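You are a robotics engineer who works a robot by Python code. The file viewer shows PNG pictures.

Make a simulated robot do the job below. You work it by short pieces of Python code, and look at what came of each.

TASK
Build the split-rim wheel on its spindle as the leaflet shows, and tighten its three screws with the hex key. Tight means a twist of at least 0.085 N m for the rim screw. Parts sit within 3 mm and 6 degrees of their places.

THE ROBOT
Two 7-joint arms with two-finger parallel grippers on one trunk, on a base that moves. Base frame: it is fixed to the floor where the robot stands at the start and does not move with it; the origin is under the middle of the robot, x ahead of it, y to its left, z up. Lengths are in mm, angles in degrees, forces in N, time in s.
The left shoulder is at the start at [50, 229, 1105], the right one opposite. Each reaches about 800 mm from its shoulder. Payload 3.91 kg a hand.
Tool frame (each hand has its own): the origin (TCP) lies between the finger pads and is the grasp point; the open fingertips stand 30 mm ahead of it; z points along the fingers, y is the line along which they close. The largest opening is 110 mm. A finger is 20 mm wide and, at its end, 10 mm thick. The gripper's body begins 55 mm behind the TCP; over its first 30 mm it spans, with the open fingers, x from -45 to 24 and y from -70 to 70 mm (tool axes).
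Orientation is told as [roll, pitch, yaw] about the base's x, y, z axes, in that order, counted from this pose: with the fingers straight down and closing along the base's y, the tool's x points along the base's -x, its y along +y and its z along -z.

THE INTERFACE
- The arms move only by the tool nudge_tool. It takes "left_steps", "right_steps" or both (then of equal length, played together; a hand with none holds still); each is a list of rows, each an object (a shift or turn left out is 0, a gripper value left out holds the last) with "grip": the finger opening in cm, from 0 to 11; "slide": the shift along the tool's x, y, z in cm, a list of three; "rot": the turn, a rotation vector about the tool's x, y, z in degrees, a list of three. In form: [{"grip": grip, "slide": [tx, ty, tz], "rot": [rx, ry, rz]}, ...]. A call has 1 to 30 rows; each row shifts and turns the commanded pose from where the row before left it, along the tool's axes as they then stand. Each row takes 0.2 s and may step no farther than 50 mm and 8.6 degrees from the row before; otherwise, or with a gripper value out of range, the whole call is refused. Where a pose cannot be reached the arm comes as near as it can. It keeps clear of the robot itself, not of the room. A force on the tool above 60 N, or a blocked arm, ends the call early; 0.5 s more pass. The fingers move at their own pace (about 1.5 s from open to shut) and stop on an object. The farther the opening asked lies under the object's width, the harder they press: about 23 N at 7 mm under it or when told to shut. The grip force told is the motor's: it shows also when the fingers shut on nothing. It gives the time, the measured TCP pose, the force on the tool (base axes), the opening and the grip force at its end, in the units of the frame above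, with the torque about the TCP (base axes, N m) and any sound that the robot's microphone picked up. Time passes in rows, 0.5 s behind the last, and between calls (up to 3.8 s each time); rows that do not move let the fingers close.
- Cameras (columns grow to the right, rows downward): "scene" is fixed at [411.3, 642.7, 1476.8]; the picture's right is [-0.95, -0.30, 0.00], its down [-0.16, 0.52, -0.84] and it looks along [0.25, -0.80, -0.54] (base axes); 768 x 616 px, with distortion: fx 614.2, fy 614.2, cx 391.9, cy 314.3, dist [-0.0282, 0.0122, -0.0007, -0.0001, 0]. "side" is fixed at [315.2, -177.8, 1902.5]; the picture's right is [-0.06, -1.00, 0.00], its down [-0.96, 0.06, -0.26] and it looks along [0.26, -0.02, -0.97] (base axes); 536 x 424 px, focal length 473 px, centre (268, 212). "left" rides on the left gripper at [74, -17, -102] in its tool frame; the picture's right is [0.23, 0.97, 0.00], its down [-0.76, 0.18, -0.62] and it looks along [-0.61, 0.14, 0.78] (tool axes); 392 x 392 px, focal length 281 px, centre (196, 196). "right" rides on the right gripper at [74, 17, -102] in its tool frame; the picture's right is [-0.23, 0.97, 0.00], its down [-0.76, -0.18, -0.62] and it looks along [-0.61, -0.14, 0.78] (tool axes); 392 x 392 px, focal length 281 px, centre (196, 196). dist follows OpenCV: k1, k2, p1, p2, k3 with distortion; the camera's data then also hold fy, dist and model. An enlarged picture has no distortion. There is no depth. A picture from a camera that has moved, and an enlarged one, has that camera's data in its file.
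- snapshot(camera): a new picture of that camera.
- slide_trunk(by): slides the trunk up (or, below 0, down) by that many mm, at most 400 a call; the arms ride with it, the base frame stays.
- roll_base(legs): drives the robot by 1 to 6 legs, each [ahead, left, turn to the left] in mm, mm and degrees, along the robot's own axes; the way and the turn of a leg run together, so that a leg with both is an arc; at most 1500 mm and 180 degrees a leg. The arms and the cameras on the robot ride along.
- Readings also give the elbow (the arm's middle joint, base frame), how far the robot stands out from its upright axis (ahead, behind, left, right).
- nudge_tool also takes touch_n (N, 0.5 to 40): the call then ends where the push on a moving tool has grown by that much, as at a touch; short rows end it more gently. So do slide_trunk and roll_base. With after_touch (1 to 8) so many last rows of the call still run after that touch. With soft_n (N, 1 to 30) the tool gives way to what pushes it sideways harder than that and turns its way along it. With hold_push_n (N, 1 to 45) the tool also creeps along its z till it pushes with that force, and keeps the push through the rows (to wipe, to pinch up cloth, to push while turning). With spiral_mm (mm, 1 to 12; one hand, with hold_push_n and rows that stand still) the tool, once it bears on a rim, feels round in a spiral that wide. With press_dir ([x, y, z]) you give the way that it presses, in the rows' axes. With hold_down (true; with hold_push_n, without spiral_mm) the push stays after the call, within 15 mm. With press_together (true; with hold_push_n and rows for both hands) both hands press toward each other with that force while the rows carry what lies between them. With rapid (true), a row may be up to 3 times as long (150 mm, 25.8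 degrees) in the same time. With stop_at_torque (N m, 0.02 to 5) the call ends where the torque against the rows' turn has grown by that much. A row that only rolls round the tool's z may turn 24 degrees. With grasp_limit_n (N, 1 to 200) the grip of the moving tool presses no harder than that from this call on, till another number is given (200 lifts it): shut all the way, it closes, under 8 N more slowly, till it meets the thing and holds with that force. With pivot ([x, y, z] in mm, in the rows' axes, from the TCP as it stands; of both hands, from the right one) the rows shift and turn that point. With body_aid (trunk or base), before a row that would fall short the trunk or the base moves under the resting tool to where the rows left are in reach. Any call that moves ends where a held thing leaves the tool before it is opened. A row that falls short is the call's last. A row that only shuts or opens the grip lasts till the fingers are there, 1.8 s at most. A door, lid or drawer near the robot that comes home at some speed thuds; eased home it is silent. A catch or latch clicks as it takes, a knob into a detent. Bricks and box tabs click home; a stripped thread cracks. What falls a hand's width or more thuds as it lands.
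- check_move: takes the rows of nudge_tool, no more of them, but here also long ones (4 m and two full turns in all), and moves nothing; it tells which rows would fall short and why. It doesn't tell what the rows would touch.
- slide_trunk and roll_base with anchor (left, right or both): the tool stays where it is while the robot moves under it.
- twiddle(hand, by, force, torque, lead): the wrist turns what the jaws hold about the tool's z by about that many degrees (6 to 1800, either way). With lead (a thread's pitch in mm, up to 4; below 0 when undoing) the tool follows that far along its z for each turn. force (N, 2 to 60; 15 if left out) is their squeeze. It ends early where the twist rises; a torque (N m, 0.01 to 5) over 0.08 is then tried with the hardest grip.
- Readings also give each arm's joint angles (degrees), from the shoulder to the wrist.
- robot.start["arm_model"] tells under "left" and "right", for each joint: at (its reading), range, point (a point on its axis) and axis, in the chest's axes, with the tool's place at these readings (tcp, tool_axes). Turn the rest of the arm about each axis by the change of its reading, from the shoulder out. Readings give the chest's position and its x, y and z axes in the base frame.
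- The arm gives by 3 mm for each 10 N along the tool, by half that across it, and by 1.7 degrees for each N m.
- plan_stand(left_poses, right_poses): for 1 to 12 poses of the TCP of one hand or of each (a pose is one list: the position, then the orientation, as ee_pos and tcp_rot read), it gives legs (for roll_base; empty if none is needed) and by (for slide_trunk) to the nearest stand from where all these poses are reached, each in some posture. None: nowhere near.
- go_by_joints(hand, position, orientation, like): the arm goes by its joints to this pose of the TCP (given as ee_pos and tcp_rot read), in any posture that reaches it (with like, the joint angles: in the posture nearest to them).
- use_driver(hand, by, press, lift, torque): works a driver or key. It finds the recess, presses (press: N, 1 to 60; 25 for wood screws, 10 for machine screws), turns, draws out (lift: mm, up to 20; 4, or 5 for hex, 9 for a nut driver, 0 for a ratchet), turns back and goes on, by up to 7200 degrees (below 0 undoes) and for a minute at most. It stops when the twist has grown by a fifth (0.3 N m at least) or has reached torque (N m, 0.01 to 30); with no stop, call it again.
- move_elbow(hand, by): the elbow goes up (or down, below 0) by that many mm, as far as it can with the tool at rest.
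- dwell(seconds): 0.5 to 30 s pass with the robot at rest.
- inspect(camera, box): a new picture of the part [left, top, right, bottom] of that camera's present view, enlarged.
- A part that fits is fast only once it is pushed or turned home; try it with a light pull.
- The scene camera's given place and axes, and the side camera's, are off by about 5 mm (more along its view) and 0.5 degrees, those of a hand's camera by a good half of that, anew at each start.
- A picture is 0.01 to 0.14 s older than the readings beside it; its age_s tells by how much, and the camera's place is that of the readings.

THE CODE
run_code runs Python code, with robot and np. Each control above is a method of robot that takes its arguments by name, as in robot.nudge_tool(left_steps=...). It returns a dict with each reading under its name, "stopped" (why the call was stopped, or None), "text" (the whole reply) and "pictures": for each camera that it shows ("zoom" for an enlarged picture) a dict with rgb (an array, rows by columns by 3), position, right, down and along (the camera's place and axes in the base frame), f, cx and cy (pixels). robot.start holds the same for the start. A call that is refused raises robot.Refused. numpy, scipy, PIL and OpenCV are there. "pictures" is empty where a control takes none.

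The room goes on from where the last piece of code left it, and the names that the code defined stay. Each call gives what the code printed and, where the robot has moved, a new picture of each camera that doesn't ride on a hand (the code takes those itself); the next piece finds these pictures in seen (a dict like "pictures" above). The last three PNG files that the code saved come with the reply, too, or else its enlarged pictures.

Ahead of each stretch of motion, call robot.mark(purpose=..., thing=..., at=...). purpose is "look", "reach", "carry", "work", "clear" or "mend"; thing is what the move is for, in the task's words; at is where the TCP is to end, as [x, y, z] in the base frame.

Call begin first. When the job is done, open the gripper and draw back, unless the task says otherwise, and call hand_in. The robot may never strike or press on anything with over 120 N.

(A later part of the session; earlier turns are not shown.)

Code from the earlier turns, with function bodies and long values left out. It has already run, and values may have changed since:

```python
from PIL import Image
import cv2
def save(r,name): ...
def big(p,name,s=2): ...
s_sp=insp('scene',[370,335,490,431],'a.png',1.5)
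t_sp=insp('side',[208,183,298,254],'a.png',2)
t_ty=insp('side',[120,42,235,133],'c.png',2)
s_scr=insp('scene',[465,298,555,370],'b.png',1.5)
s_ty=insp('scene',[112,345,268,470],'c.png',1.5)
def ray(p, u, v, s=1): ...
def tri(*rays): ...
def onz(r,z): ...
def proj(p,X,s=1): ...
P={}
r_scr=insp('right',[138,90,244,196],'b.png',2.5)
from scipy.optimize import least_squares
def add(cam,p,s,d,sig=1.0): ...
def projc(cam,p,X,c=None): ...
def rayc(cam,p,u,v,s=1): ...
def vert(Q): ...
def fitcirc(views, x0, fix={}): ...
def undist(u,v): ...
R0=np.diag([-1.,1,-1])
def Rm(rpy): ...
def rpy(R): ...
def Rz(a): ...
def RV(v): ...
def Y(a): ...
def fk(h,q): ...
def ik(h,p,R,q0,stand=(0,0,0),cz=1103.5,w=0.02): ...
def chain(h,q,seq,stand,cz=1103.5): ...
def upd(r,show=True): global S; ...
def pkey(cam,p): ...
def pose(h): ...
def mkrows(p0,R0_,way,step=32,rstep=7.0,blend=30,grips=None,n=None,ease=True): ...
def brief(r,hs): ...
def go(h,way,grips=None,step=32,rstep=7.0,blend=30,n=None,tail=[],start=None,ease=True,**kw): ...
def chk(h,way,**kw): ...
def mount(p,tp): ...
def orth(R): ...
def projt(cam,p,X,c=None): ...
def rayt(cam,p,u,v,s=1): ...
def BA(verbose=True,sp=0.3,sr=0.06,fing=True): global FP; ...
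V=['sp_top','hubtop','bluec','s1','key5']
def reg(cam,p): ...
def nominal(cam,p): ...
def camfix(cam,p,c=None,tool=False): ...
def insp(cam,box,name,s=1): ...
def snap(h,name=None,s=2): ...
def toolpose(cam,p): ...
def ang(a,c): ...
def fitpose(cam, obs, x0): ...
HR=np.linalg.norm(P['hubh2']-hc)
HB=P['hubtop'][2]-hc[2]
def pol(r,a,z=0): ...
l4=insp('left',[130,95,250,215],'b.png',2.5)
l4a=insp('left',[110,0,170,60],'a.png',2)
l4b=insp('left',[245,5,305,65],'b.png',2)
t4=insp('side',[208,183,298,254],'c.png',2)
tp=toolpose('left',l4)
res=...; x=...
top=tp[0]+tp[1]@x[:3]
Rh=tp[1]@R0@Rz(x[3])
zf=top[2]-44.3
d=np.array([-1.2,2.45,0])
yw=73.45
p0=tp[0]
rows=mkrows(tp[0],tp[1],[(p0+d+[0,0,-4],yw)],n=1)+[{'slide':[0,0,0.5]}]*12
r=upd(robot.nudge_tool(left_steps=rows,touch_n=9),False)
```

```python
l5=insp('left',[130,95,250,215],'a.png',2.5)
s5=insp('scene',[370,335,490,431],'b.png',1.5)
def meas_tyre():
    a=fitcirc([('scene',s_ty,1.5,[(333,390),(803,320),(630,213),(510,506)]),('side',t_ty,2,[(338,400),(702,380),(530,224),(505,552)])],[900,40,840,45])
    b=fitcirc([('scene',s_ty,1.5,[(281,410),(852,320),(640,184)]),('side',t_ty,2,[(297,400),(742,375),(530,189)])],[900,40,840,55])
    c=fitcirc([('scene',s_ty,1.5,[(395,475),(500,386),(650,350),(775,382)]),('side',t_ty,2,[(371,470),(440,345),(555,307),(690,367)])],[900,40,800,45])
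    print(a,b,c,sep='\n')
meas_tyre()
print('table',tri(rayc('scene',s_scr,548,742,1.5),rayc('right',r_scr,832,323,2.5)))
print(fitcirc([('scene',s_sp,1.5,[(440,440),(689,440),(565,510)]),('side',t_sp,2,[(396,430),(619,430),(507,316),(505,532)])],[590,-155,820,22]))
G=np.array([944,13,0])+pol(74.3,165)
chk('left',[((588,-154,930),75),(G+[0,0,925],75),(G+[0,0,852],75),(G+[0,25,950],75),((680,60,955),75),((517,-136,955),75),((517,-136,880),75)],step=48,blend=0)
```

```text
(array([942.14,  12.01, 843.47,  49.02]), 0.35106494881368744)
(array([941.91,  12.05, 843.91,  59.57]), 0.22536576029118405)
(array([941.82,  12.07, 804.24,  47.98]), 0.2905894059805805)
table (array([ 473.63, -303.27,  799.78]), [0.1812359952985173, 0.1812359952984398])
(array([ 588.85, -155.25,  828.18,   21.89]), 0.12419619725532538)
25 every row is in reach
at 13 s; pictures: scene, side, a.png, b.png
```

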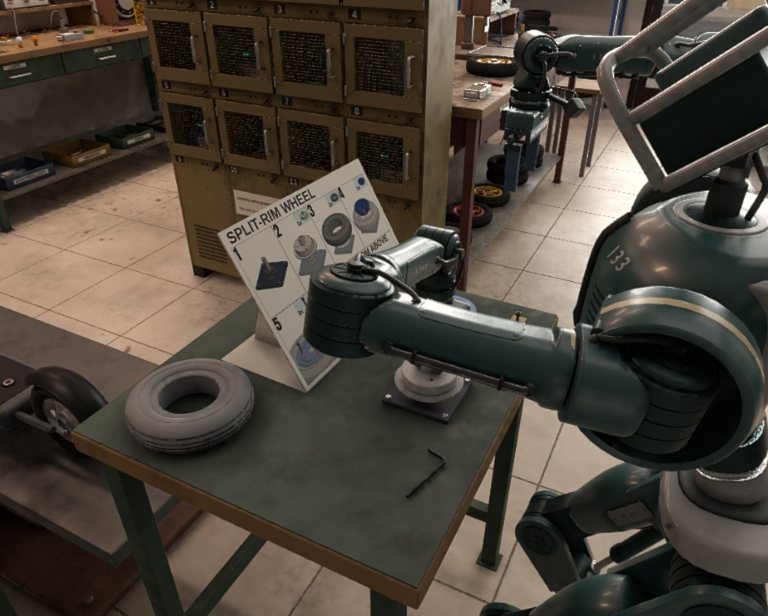

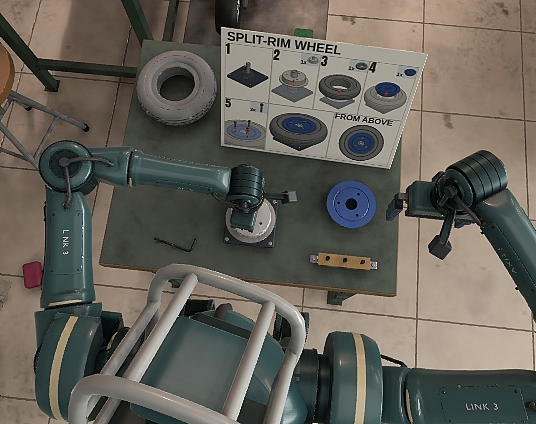

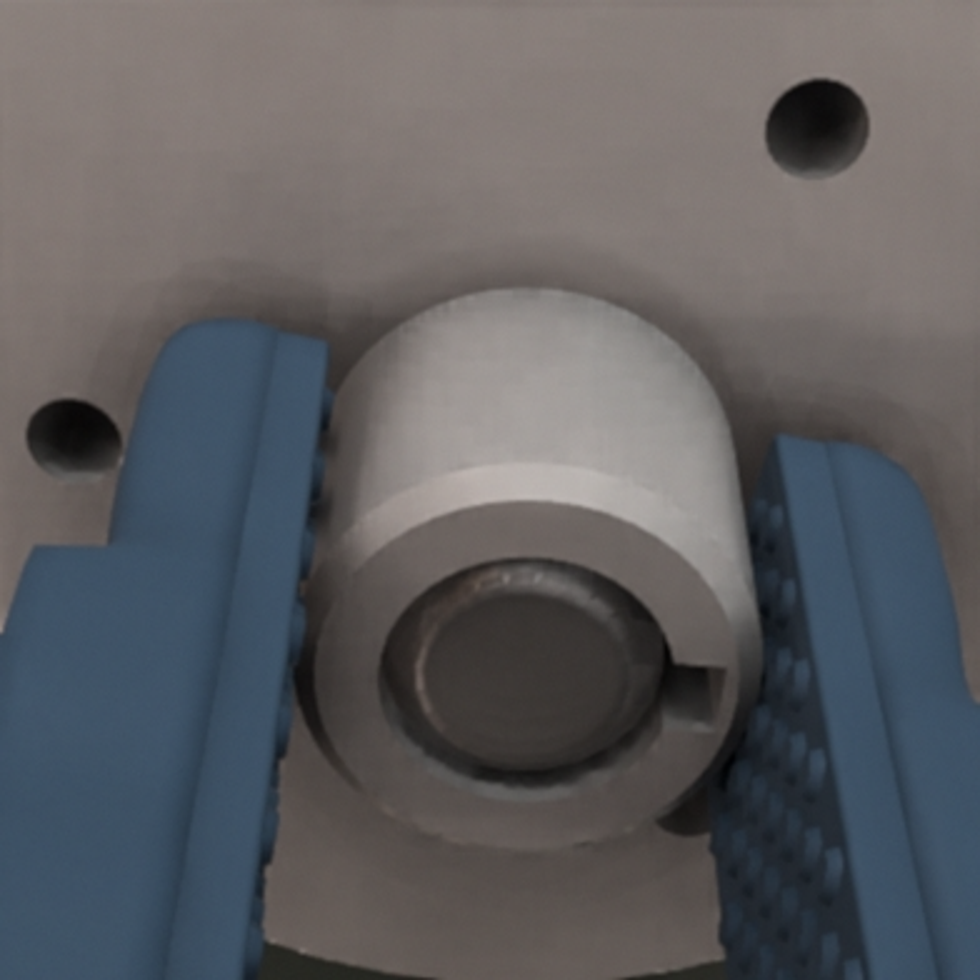

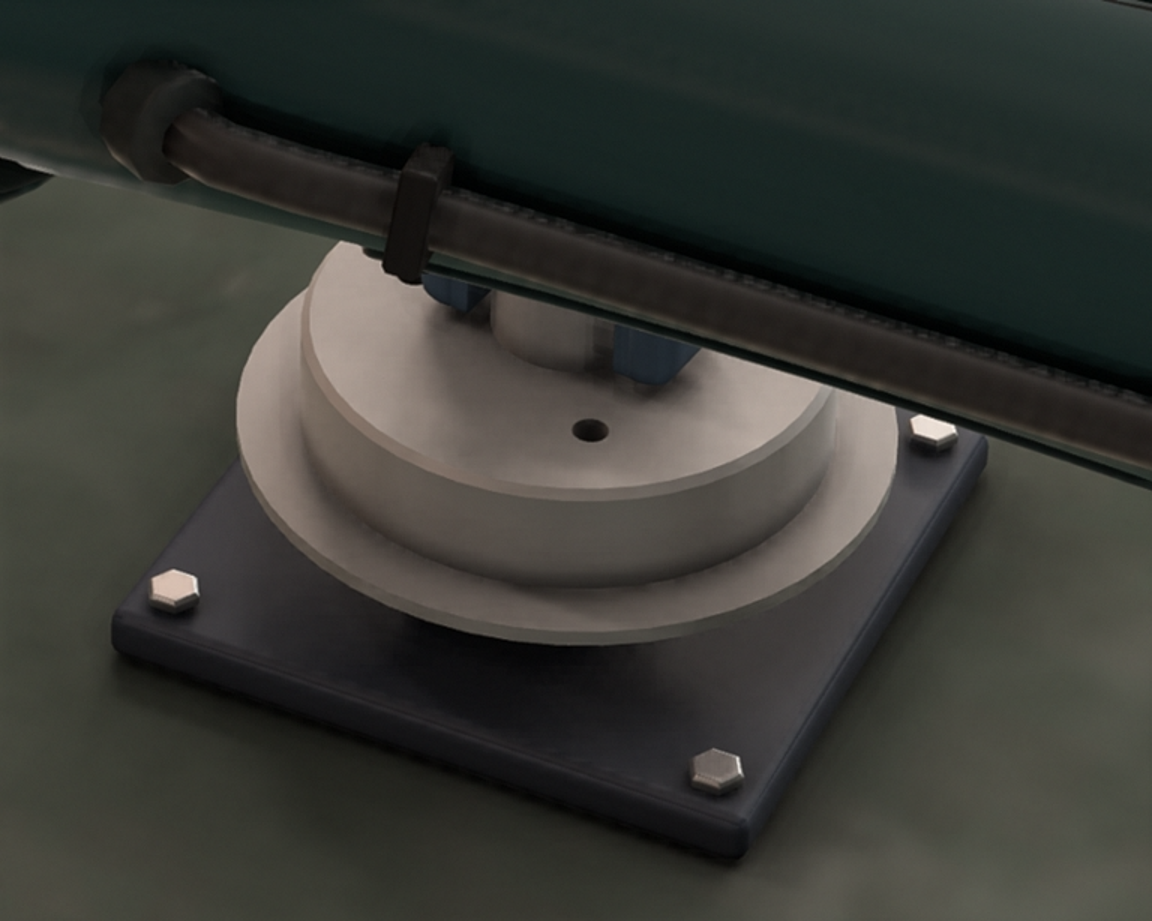

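```python
p,R=pose('left')
robot.mark(purpose='clear',thing='grey rim half',at=[float(p[0]),float(p[1]),935])
r=upd(robot.nudge_tool(left_steps=[{'grip':4.4}]),False)
G=np.array([941.9,12.05,0])+pol(73.8,165)
robot.mark(purpose='reach',thing='tyre',at=[float(G[0]),float(G[1]),853])
r=go('left',[((p[0],p[1],940),74),(G+[0,0,935],75),(G+[0,0,853],75)],grips=[(0.15,76)],step=38,blend=28)
hl6=snap('left','a.png')
t6=insp('side',[208,183,298,254],'b.png',2)
```

```text
clock: 16.7
left_ee_pos: [869.5, 32.1, 854.1]
left_tcp_rot: [0.2, -0.4, 75.0]
left_contact_force: [0.2, 0.4, 0.6]
left_torque: [0.0, 0.01, 0.01]
left_grip_width: 75.3
left_gripper_force: 0.1
left_joint angles: [87.9, 21.7, -100.4, 45.6, -83.8, 80.9, -71.5]
left_elbow: [609.3, 179.1, 1086.2]
left joints allow a turn about the tool's z of: [100.0, -240.0]
at 17 s; pictures: scene, side, a.png, b.png
```

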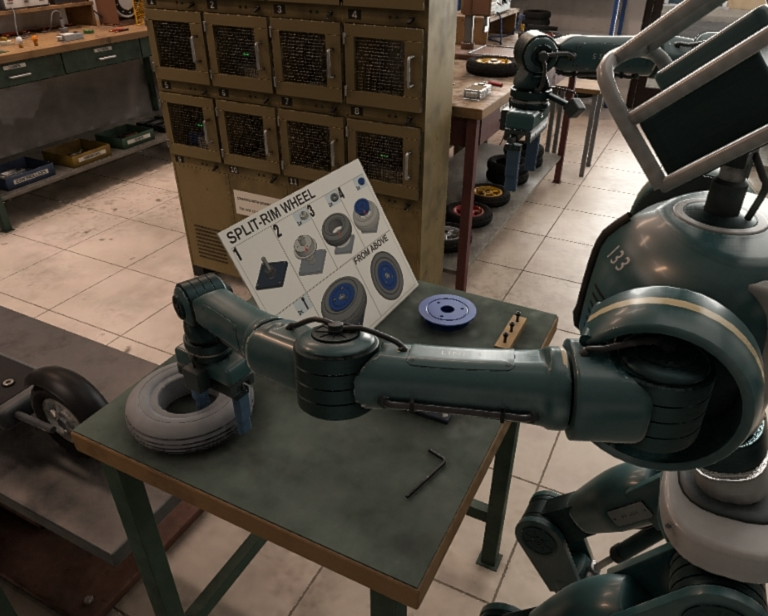

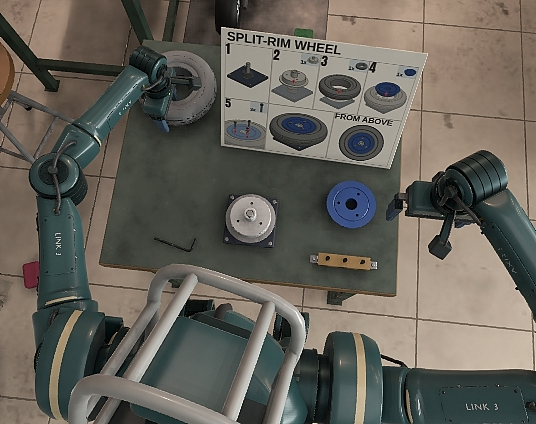

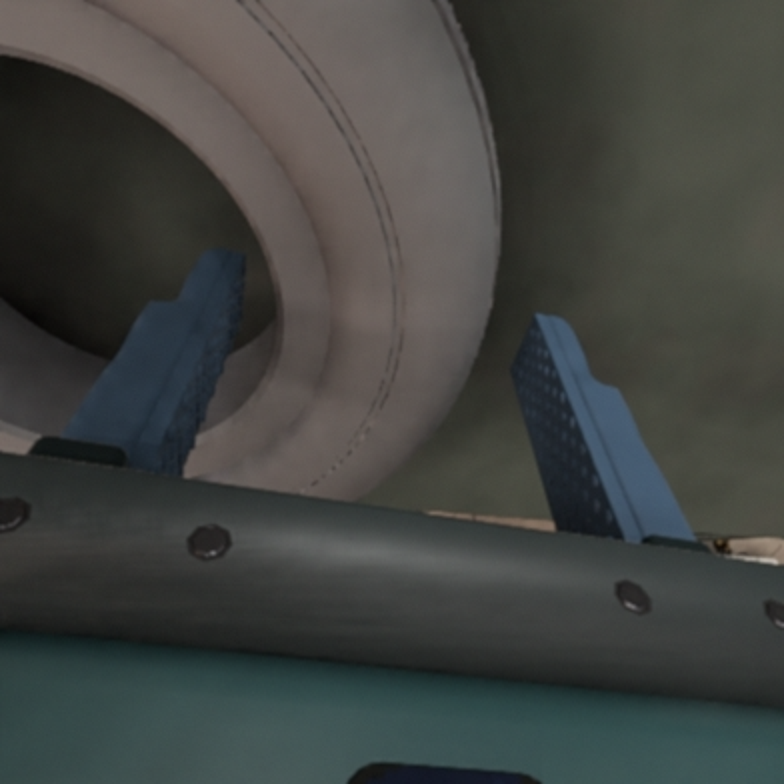

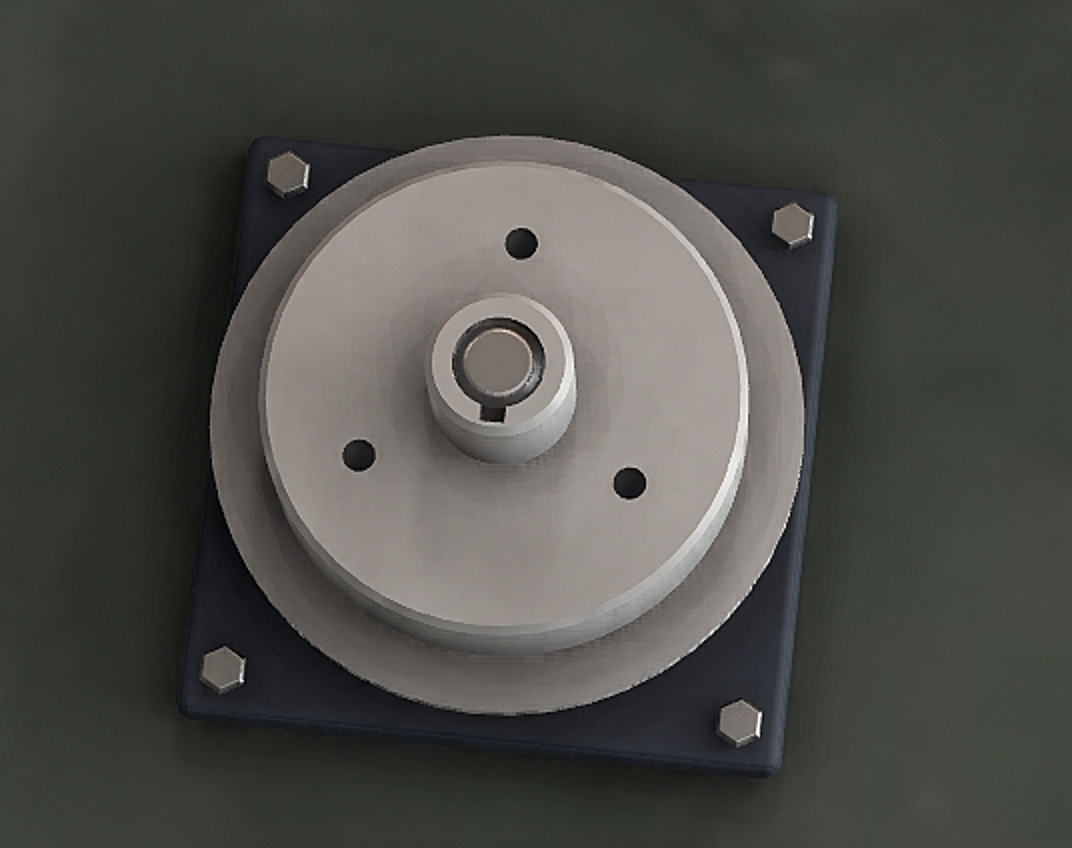

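```python
from scipy.ndimage import map_coordinates, gaussian_filter
def overlay(p,curves,name,s=2):
    im=cv2.resize(p['rgb'],None,fx=s,fy=s,interpolation=cv2.INTER_CUBIC)
    im=np.ascontiguousarray((255*(im/255.)**0.75).astype(np.uint8))
    cols=[(255,0,0),(0,255,0),(255,255,0),(0,255,255),(255,0,255)]
    for i,c in enumerate(curves):
        for u,v in np.atleast_2d(c):
            if abs(u)<3000 and abs(v)<3000: cv2.circle(im,(int(round((u*s-.5)*16)),int(round((v*s-.5)*16))),16,cols[i%5],-1,cv2.LINE_AA,4)
    Image.fromarray(im).save(name)
def circ(c,r,R=np.eye(3),n=72,a0=0,a1=360):
    a=np.radians(np.linspace(a0,a1,n,endpoint=False)); return np.array(c,float)+(R@np.array([r*np.cos(a),r*np.sin(a),0*a])).T
SC=P['sp_top'].copy()
hh=[onz(rayc('side',t6,u,v,2),851.4) for u,v in[(521,243),(359,455),(630,483)]]
print([ang(h,np.mean(hh,0)) for h in hh],np.mean(hh,0),SC,[np.linalg.norm(h-np.mean(hh,0)) for h in hh])
print(tri(rayc('side',t6,359,455,2),rayc('scene',s5,590,430,1.5)))
TY=np.array([941.9,12.05,823.9])
overlay(hl6,[projc('left',hl6,circ(TY+[0,0,19.8],49.05)),projc('left',hl6,circ(TY+[0,0,20],59.6)),projc('left',hl6,circ(TY+[0,0,-19.7],48)),projc('left',hl6,circ(TY,100.7)),projc('left',hl6,circ(TY+[0,0,25.3],75.8))],'a.png',3)
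tp=toolpose('left',hl6); print(tp[0],rpy(tp[1]),tp[1].T@(TY-tp[0]))
```

```text
[np.float64(-9.496253883117568), np.float64(110.44379013894601), np.float64(-129.59432102939948)] [ 588.85 -155.25  851.4 ] [ 588.98 -155.08  875.09] [np.float64(30.113682207101068), np.float64(30.072337955462306), np.float64(30.12029854724214)]
(array([ 578.17, -127.11,  852.38]), [0.0677347339944435, 0.0677347339946542])
[869.35  32.14 853.76] [ 0.23 -0.37 74.98] [  0.79 -75.39  29.55]
at 17 s; pictures: a.png
```

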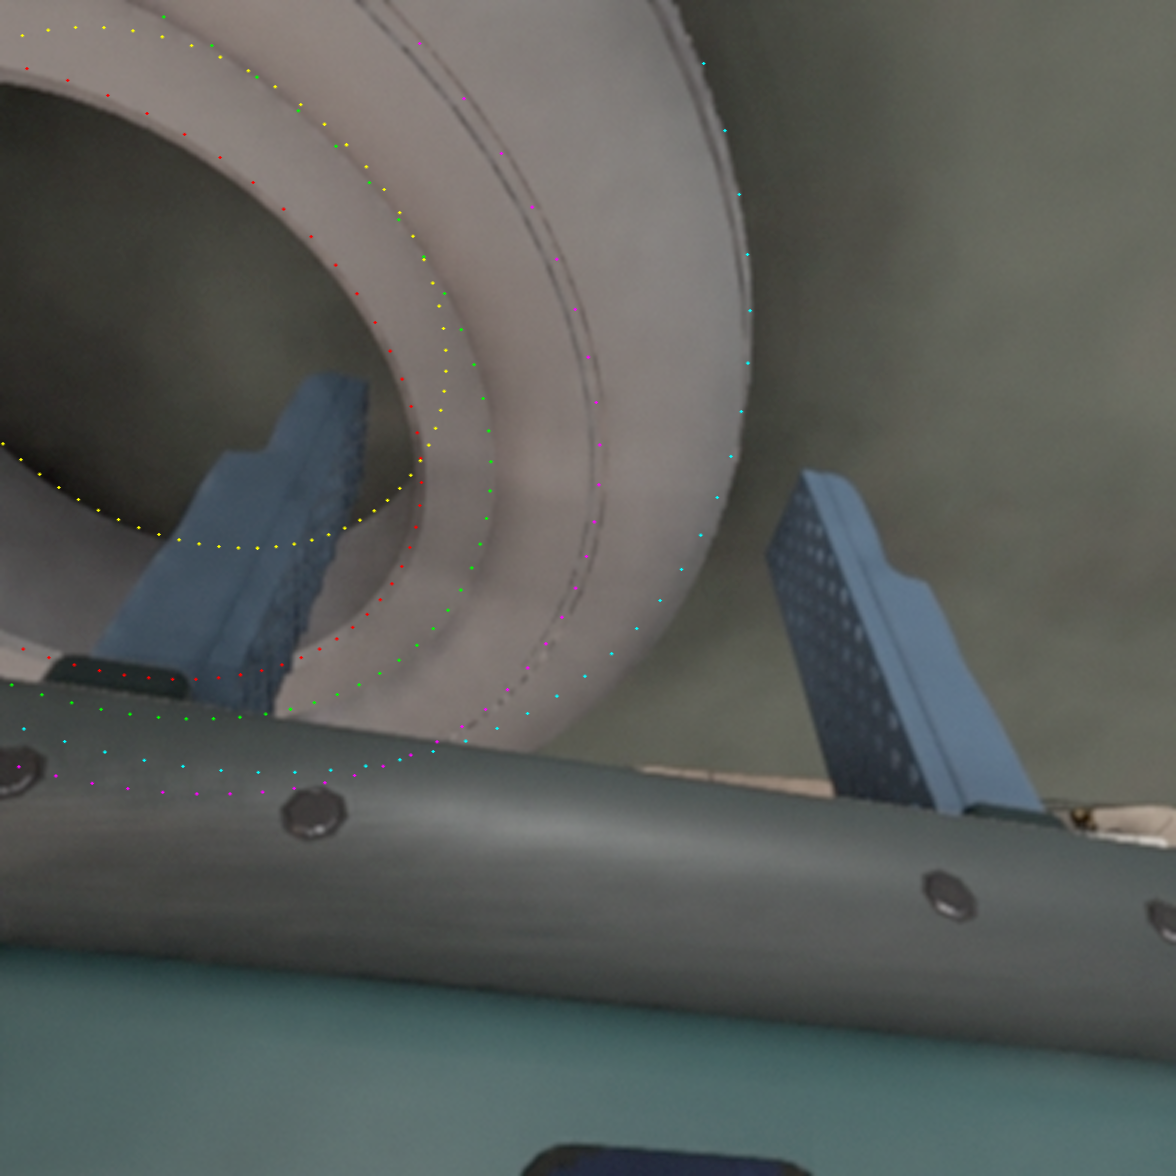

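```python
r=upd(robot.nudge_tool(left_steps=[{'slide':[0.07,-0.14,0.12],'rot':[0,0,0],'grip':6.2},{'grip':0}]),False); brief(r,['left'])
hl7=snap('left','b.png')
robot.mark(purpose='carry',thing='tyre',at=[518,-136,881])
p,R=pose('left')
r=go('left',[(p+[0,0,25],75),(p+[-8,10,55],75)],step=14,blend=12)
hl8=snap('left','a.png')
s8=insp('scene',[100,310,280,460],'c.png',1.3)
```

```text
clock: 17.9
left_ee_pos: [869.9, 29.9, 852.8]
left_tcp_rot: [0.4, 0.0, 74.9]
left_contact_force: [-2.5, -1.4, 1.0]
left_torque: [-0.1, -0.42, -0.11]
left_grip_width: 52.6
left_gripper_force: 22.7
left_joint angles: [87.6, 20.9, -100.2, 44.2, -83.5, 81.0, -72.2]
left_elbow: [610.0, 173.2, 1089.6]
left joints allow a turn about the tool's z of: [100.0, -240.0]
clock: 19.7
left_ee_pos: [863.6, 41.4, 906.3]
left_tcp_rot: [0.0, -0.1, 74.9]
left_contact_force: [-0.4, 0.0, -6.7]
left_torque: [0.1, 0.47, -0.02]
left_grip_width: 52.6
left_gripper_force: 22.8
left_joint angles: [93.8, 25.8, -100.8, 52.4, -81.9, 84.8, -69.2]
left_elbow: [609.7, 199.9, 1118.8]
left joints allow a turn about the tool's z of: [100.0, -240.0]
at 20 s; pictures: scene, side, b.png, a.png, c.png
```

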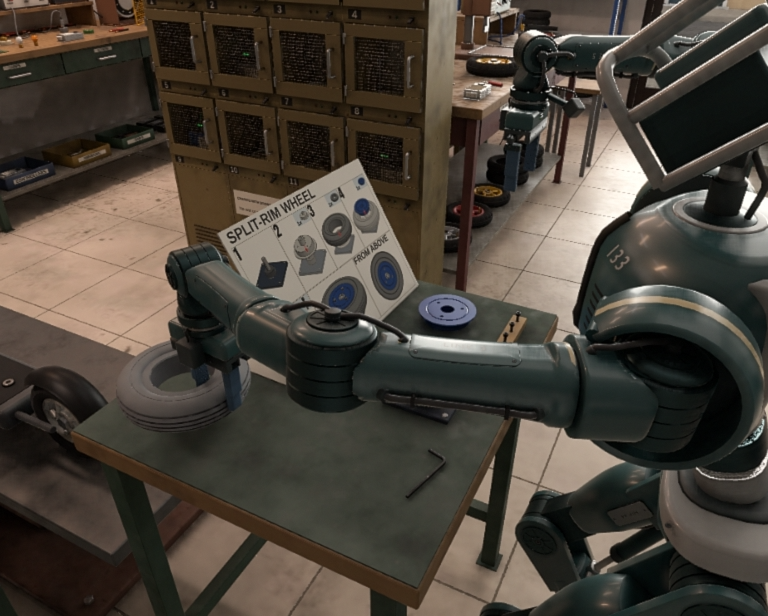

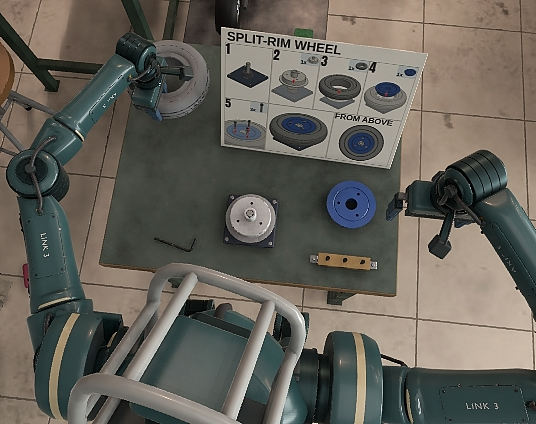

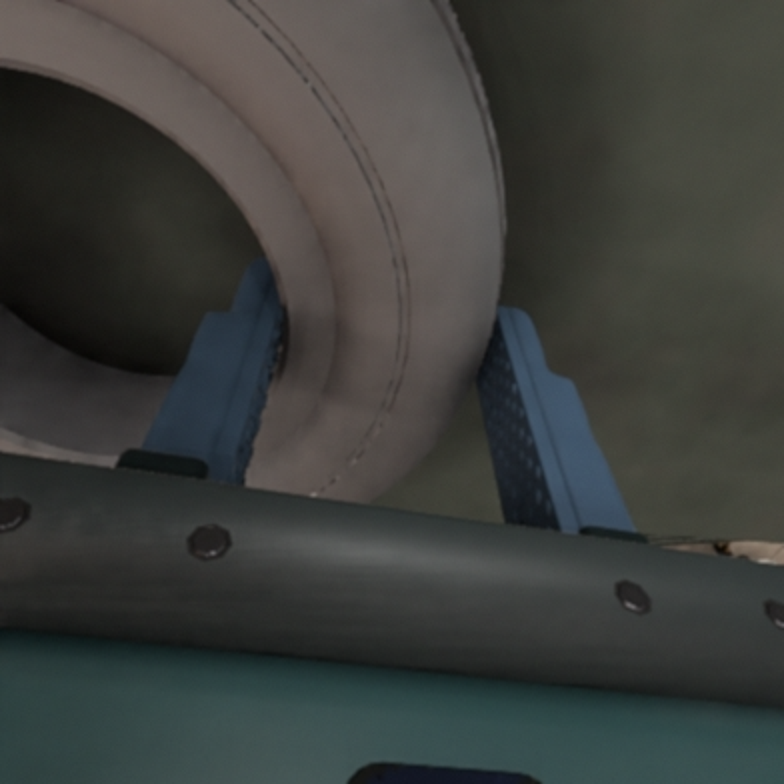

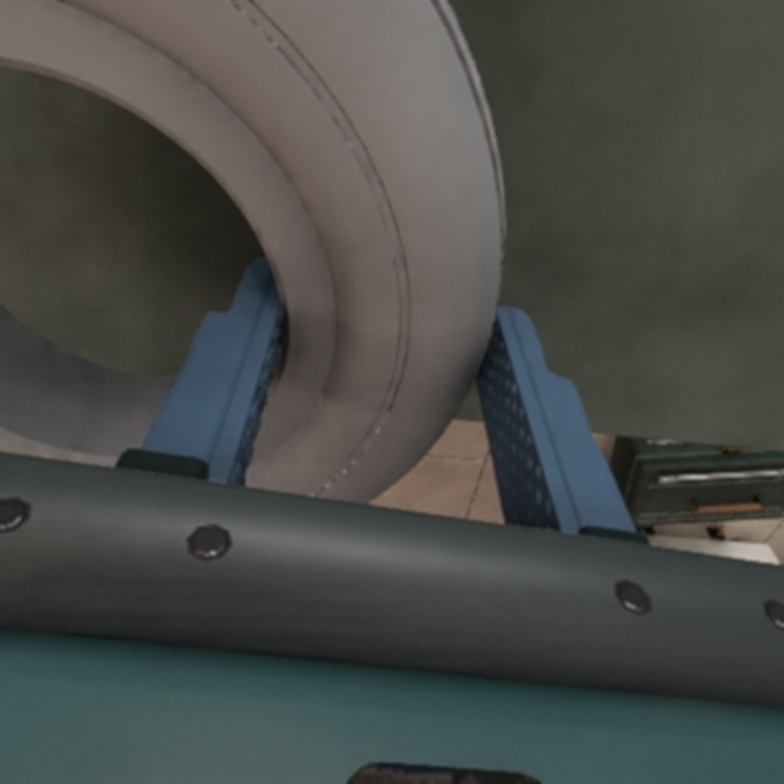

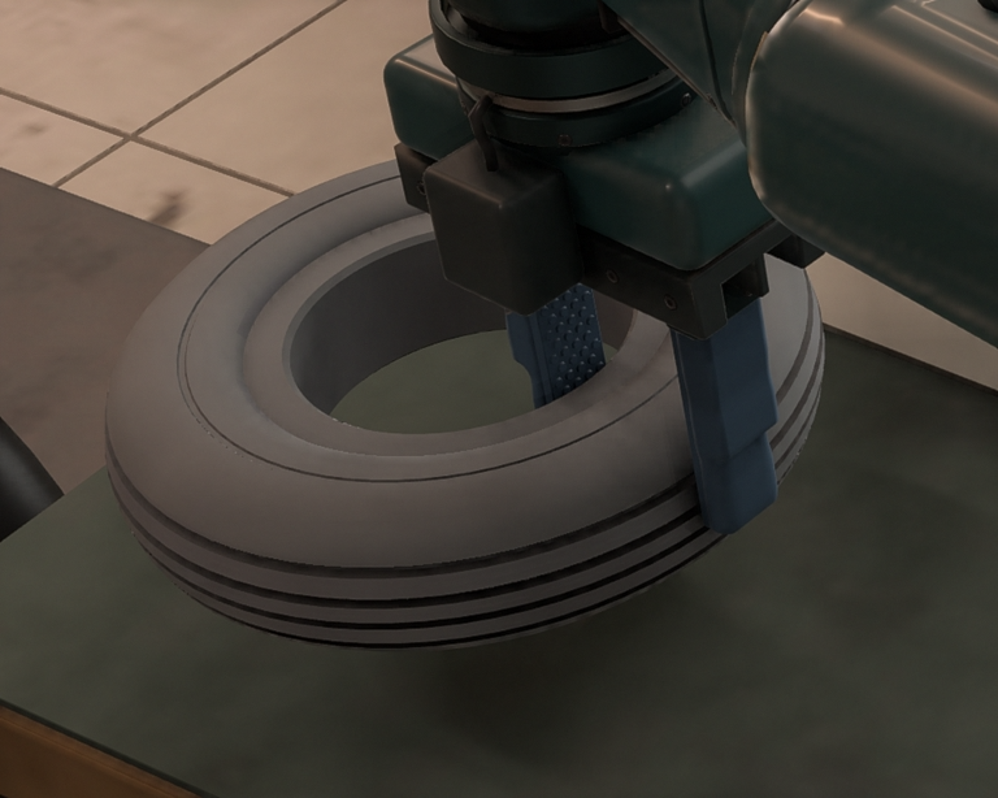

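```python
Gp=np.array([588.9,-155.2,0])+pol(73.4,165)
p,R=pose('left')
r=go('left',[((820,52,945),75),((690,35,950),75),(Gp+[0,0,950],75),(Gp+[0,0,916],75)],step=27,blend=40)
print(mkrows.pts[-7:])
hl9=snap('left','a.png')
t9=insp('side',[195,165,315,260],'b.png',2)
s9=insp('scene',[350,310,510,438],'c.png',1.5)
```

```text
clock: 24.0
left_ee_pos: [515.9, -137.2, 913.2]
left_tcp_rot: [-0.1, 0.0, 75.0]
left_contact_force: [-0.1, -0.1, -6.4]
left_torque: [0.14, 0.45, -0.02]
left_grip_width: 52.6
left_gripper_force: 22.4
left_joint angles: [101.1, 15.0, -100.0, 118.9, -84.1, 78.8, 7.4]
left_elbow: [609.8, 144.4, 1160.4]
left joints allow a turn about the tool's z of: [180.0, -220.0]
[[ 589.64  -64.9   950.  ]
 [ 570.49  -83.96  950.  ]
 [ 551.69 -102.67  950.  ]
 [ 534.26 -120.02  947.58]
 [ 521.11 -133.11  939.62]
 [ 518.   -136.2   924.  ]
 [ 518.   -136.2   916.  ]]
at 24 s; pictures: scene, side, a.png, b.png, c.png
```

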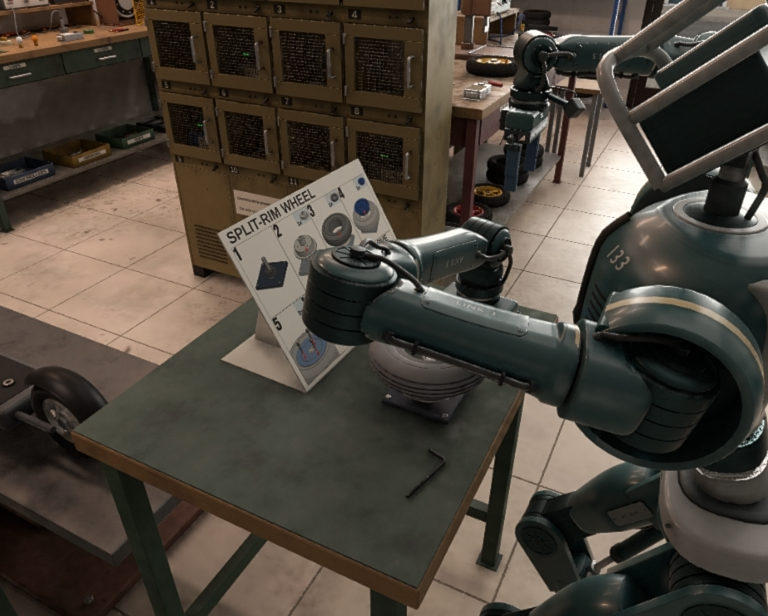

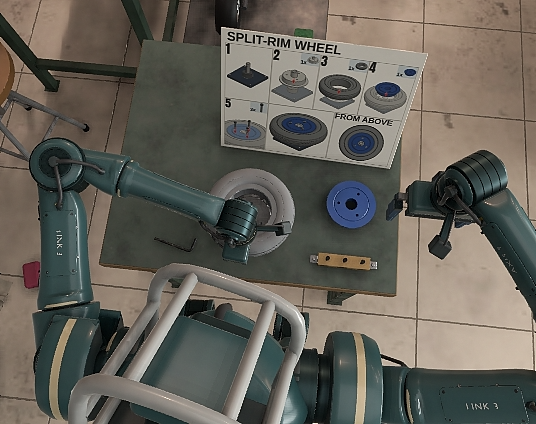

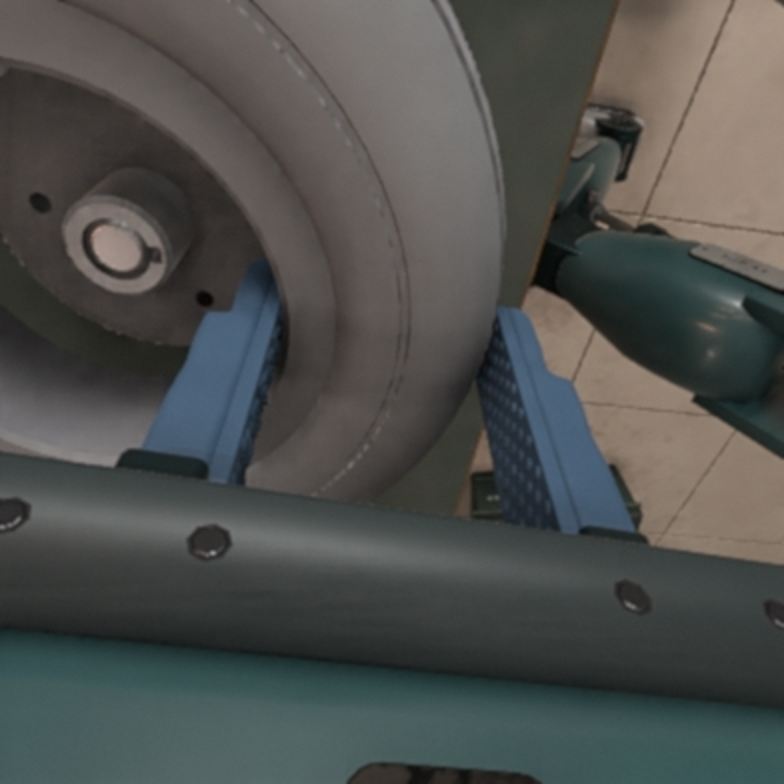

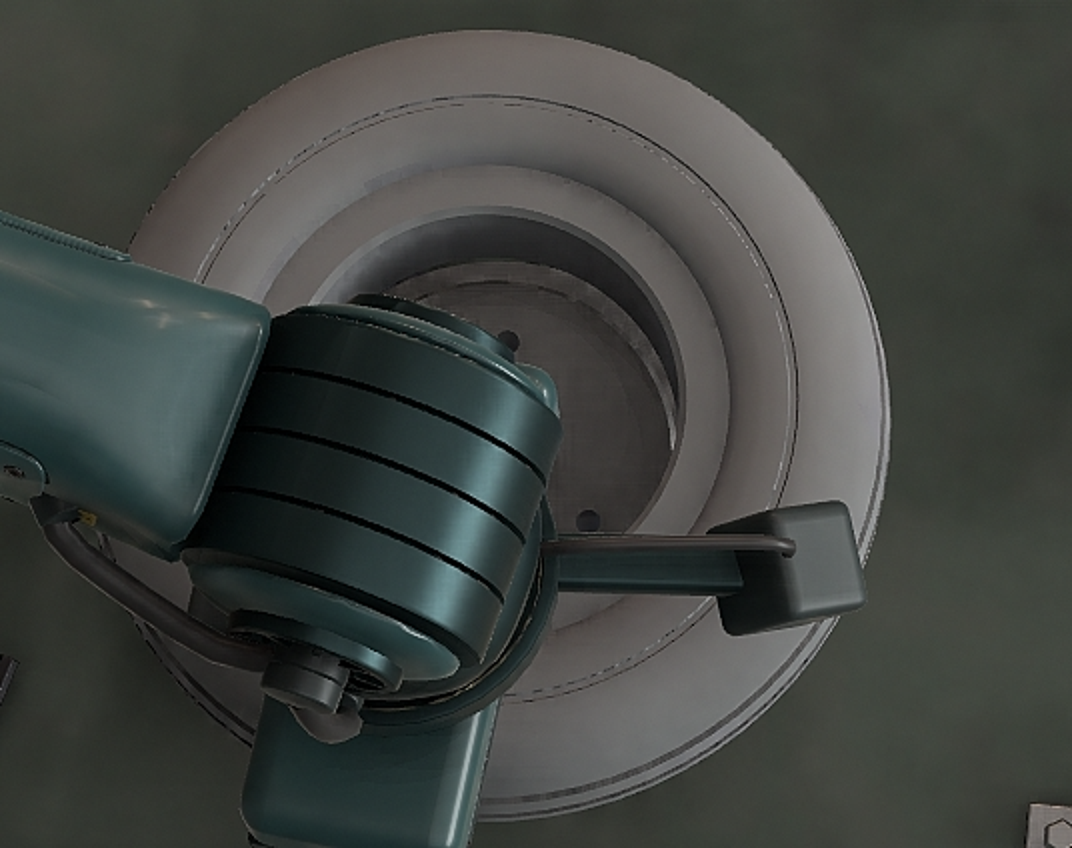

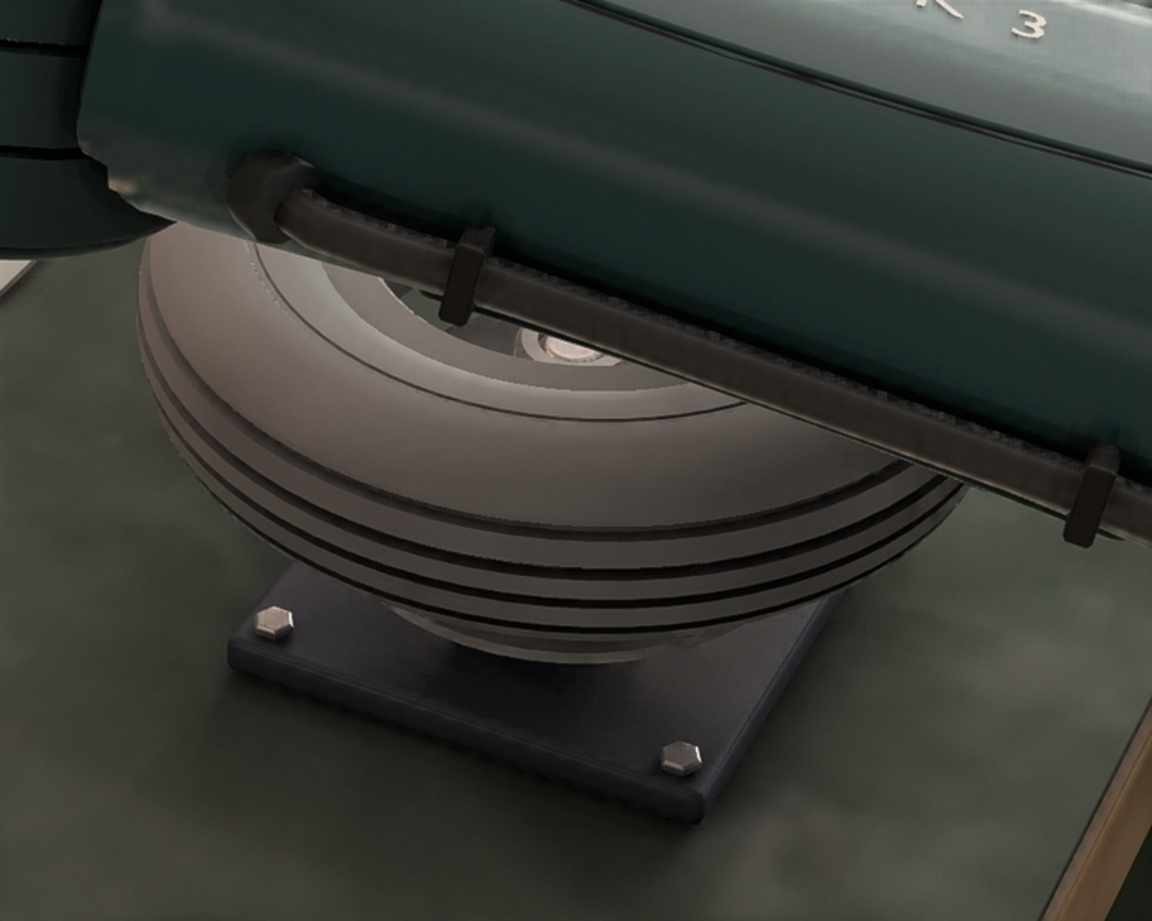

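```python
l9=insp('left',[0,70,120,190],'b.png',2.5)
def onplane(r,c,n):
    o,d=r; return o+d*((c-o)@n)/(d@n)
def fitbody(items,x0,prior=None):
    # items: (cam,pic,s,r,dz,pts) ; x: centre(3), tilt rx, ry
    L=[(rayc(c,p,u,v,s),r,dz) for c,p,s,r,dz,pts in items for u,v in pts]
    def f(x):
        n=RV([x[3],x[4],0])[:,2]
        return np.array([np.linalg.norm(onplane(ry,x[:3]+n*dz,n)-x[:3]-n*dz)-r for ry,r,dz in L]+[x[3]/20,x[4]/20])
    s=least_squares(f,x0); return s.x,s.fun
x,res=fitbody([('side',t9,2,49.05,19.8,[(480,206),(685,400),(600,245),(640,531),(345,262)]),
 ('side',t9,2,59.6,20,[(490,165),(730,400),(650,220),(690,540),(300,250)]),
 ('side',t9,2,76.0,25.3,[(480,96),(798,390),(700,175),(520,701),(783,500)]),
 ('scene',s9,1.5,49.05,19.8,[(575,365),(480,344),(400,301)]),
 ('scene',s9,1.5,76.0,25.3,[(600,421),(400,381),(280,298),(730,407)]),
 ('left',hl9,2,48.0,-19.7,[(0,307),(60,348),(150,376)]),
 ('left',hl9,2,48.0,18.7,[(10,68),(100,98),(200,167),(260,245)])],[587,-156,883,0,0])
print(x,res)
n=RV([x[3],x[4],0]); TYh=x[:3]
overlay(hl9,[projc('left',hl9,circ(TYh+n[:,2]*19.8,49.05,n)),projc('left',hl9,circ(TYh+n[:,2]*20,59.6,n)),projc('left',hl9,circ(TYh-n[:,2]*19.7,48,n)),projc('left',hl9,circ(SC,8.75)),projc('left',hl9,circ(TYh+n[:,2]*25.3,75.8,n))],'a.png',3)
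tp=toolpose('left',hl9); print(tp[0],rpy(tp[1]),tp[1].T@(TYh-tp[0]))
```

```text
[ 588.84 -154.89  886.53   -0.19   -1.05] [ 0.01 -0.14 -0.94  1.17 -0.17 -0.07  0.25  1.14  1.54 -0.5  -0.34  0.23
  0.34  0.01  1.07  0.71  0.09  0.67  0.01  0.29  0.2  -0.45  0.55  0.18
  0.74 -0.64 -0.81 -0.69 -0.21 -0.01 -0.05]
[ 516.87 -136.91  913.81] [-0.18 -0.03 74.98] [ -1.27 -74.09  27.51]
at 24 s; pictures: b.png, a.png
```

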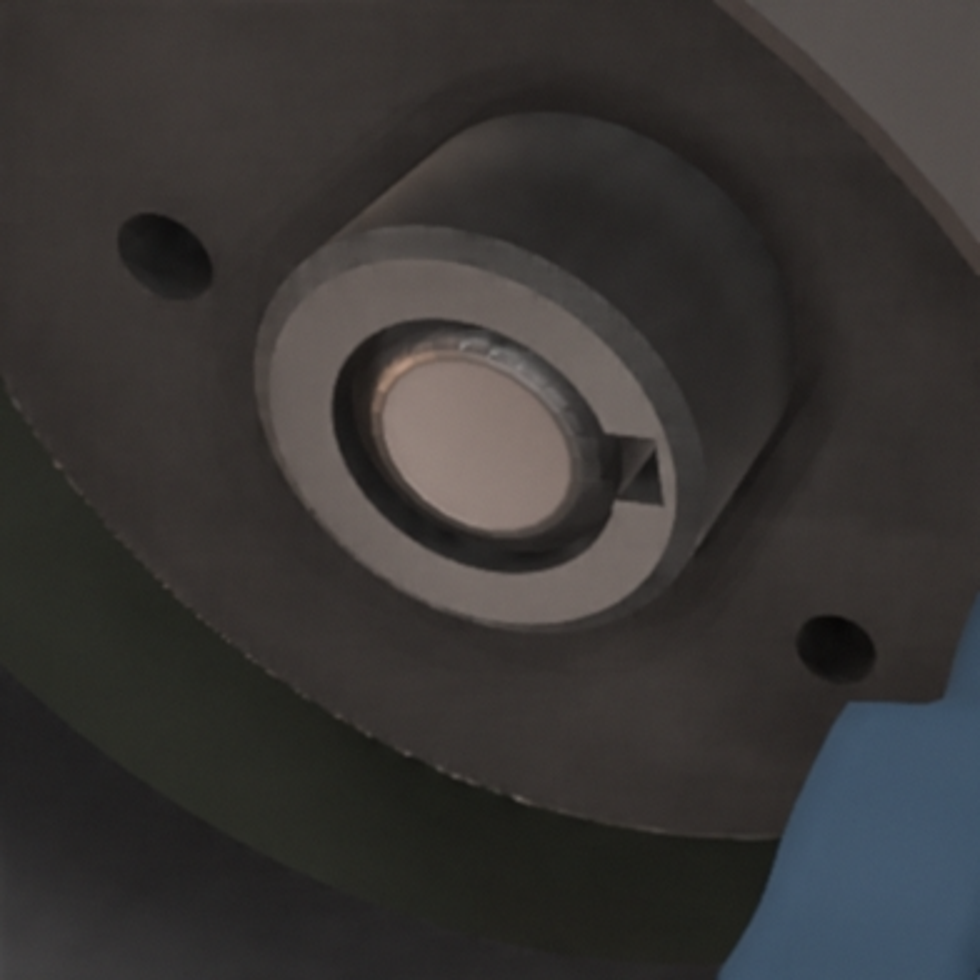

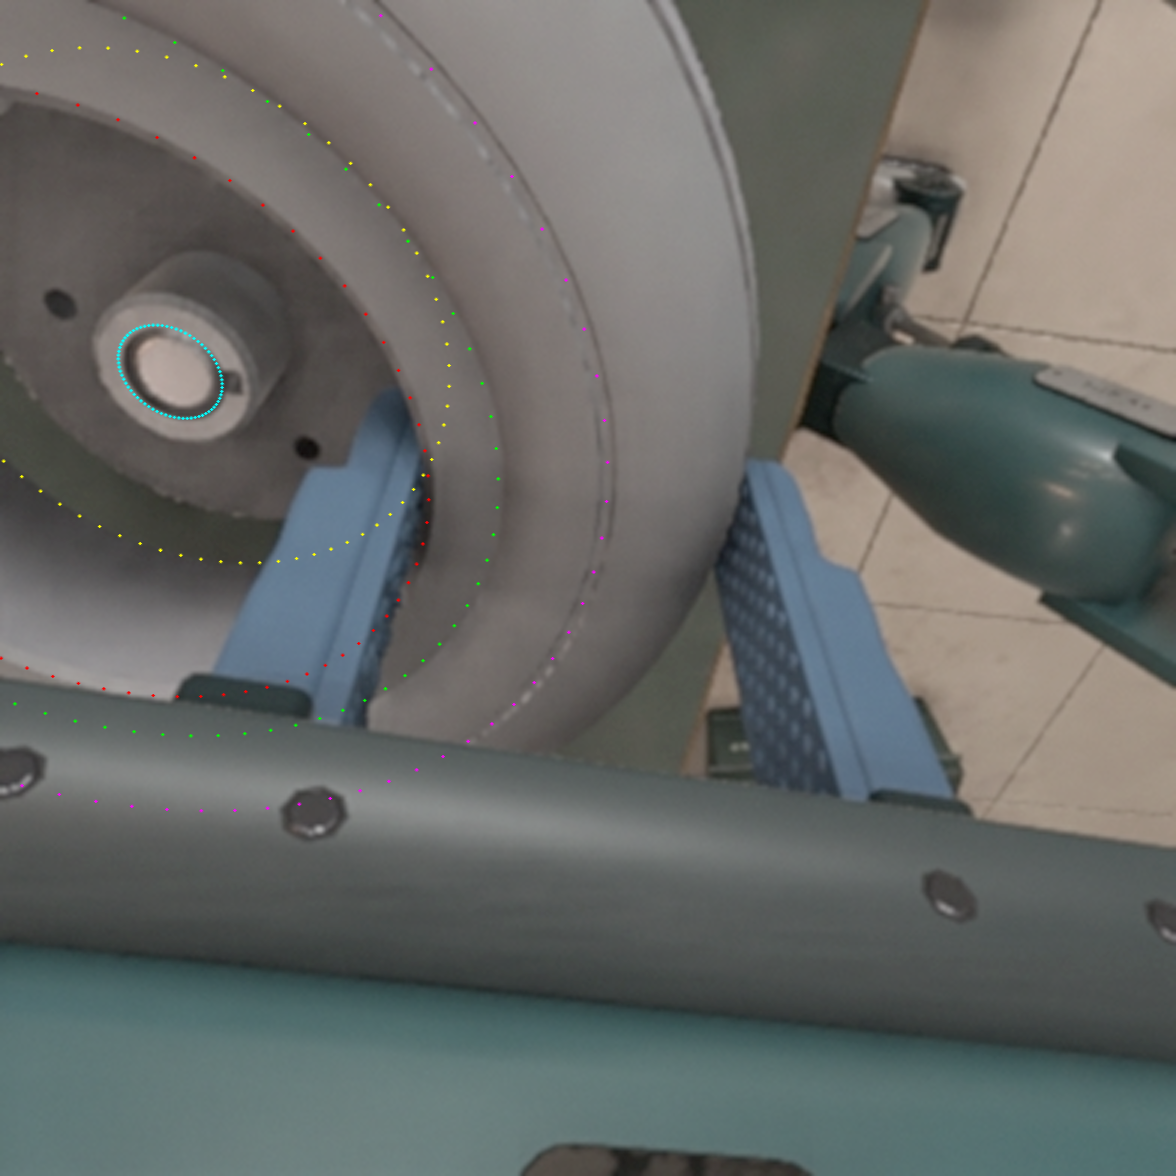

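```python
rows=[{'slide':[0.03,0,0.5]}]+[{'slide':[0,0,0.5]}]*5+[{'slide':[0,0,0.25]}]*3
r=upd(robot.nudge_tool(left_steps=rows,touch_n=7),False); brief(r,['left'])
hl10=snap('left','a.png')
s10=insp('scene',[350,310,510,438],'c.png',1.5)
```

```text
STOPPED stopped in row 9 (left hand): the force on the tool changed by as much as was asked; the commanded pose now lies on the row's line, as far along as the tool got
clock: 26.3
left_ee_pos: [515.9, -136.3, 882.0]
left_tcp_rot: [-0.5, 0.0, 75.0]
left_contact_force: [1.1, 0.3, -5.5]
left_torque: [0.11, 0.44, 0.01]
left_grip_width: 52.6
left_gripper_force: 23.3
left_joint angles: [98.4, 14.4, -103.7, 119.0, -88.9, 76.0, 8.6]
left_elbow: [610.5, 138.7, 1144.4]
left joints allow a turn about the tool's z of: [180.0, -160.0]
stopped in row 9 (left hand): the force on the tool changed by as much as was asked; the commanded pose now lies on the row's line, as far along as the tool got
at 26 s; pictures: scene, side, a.png, c.png
```

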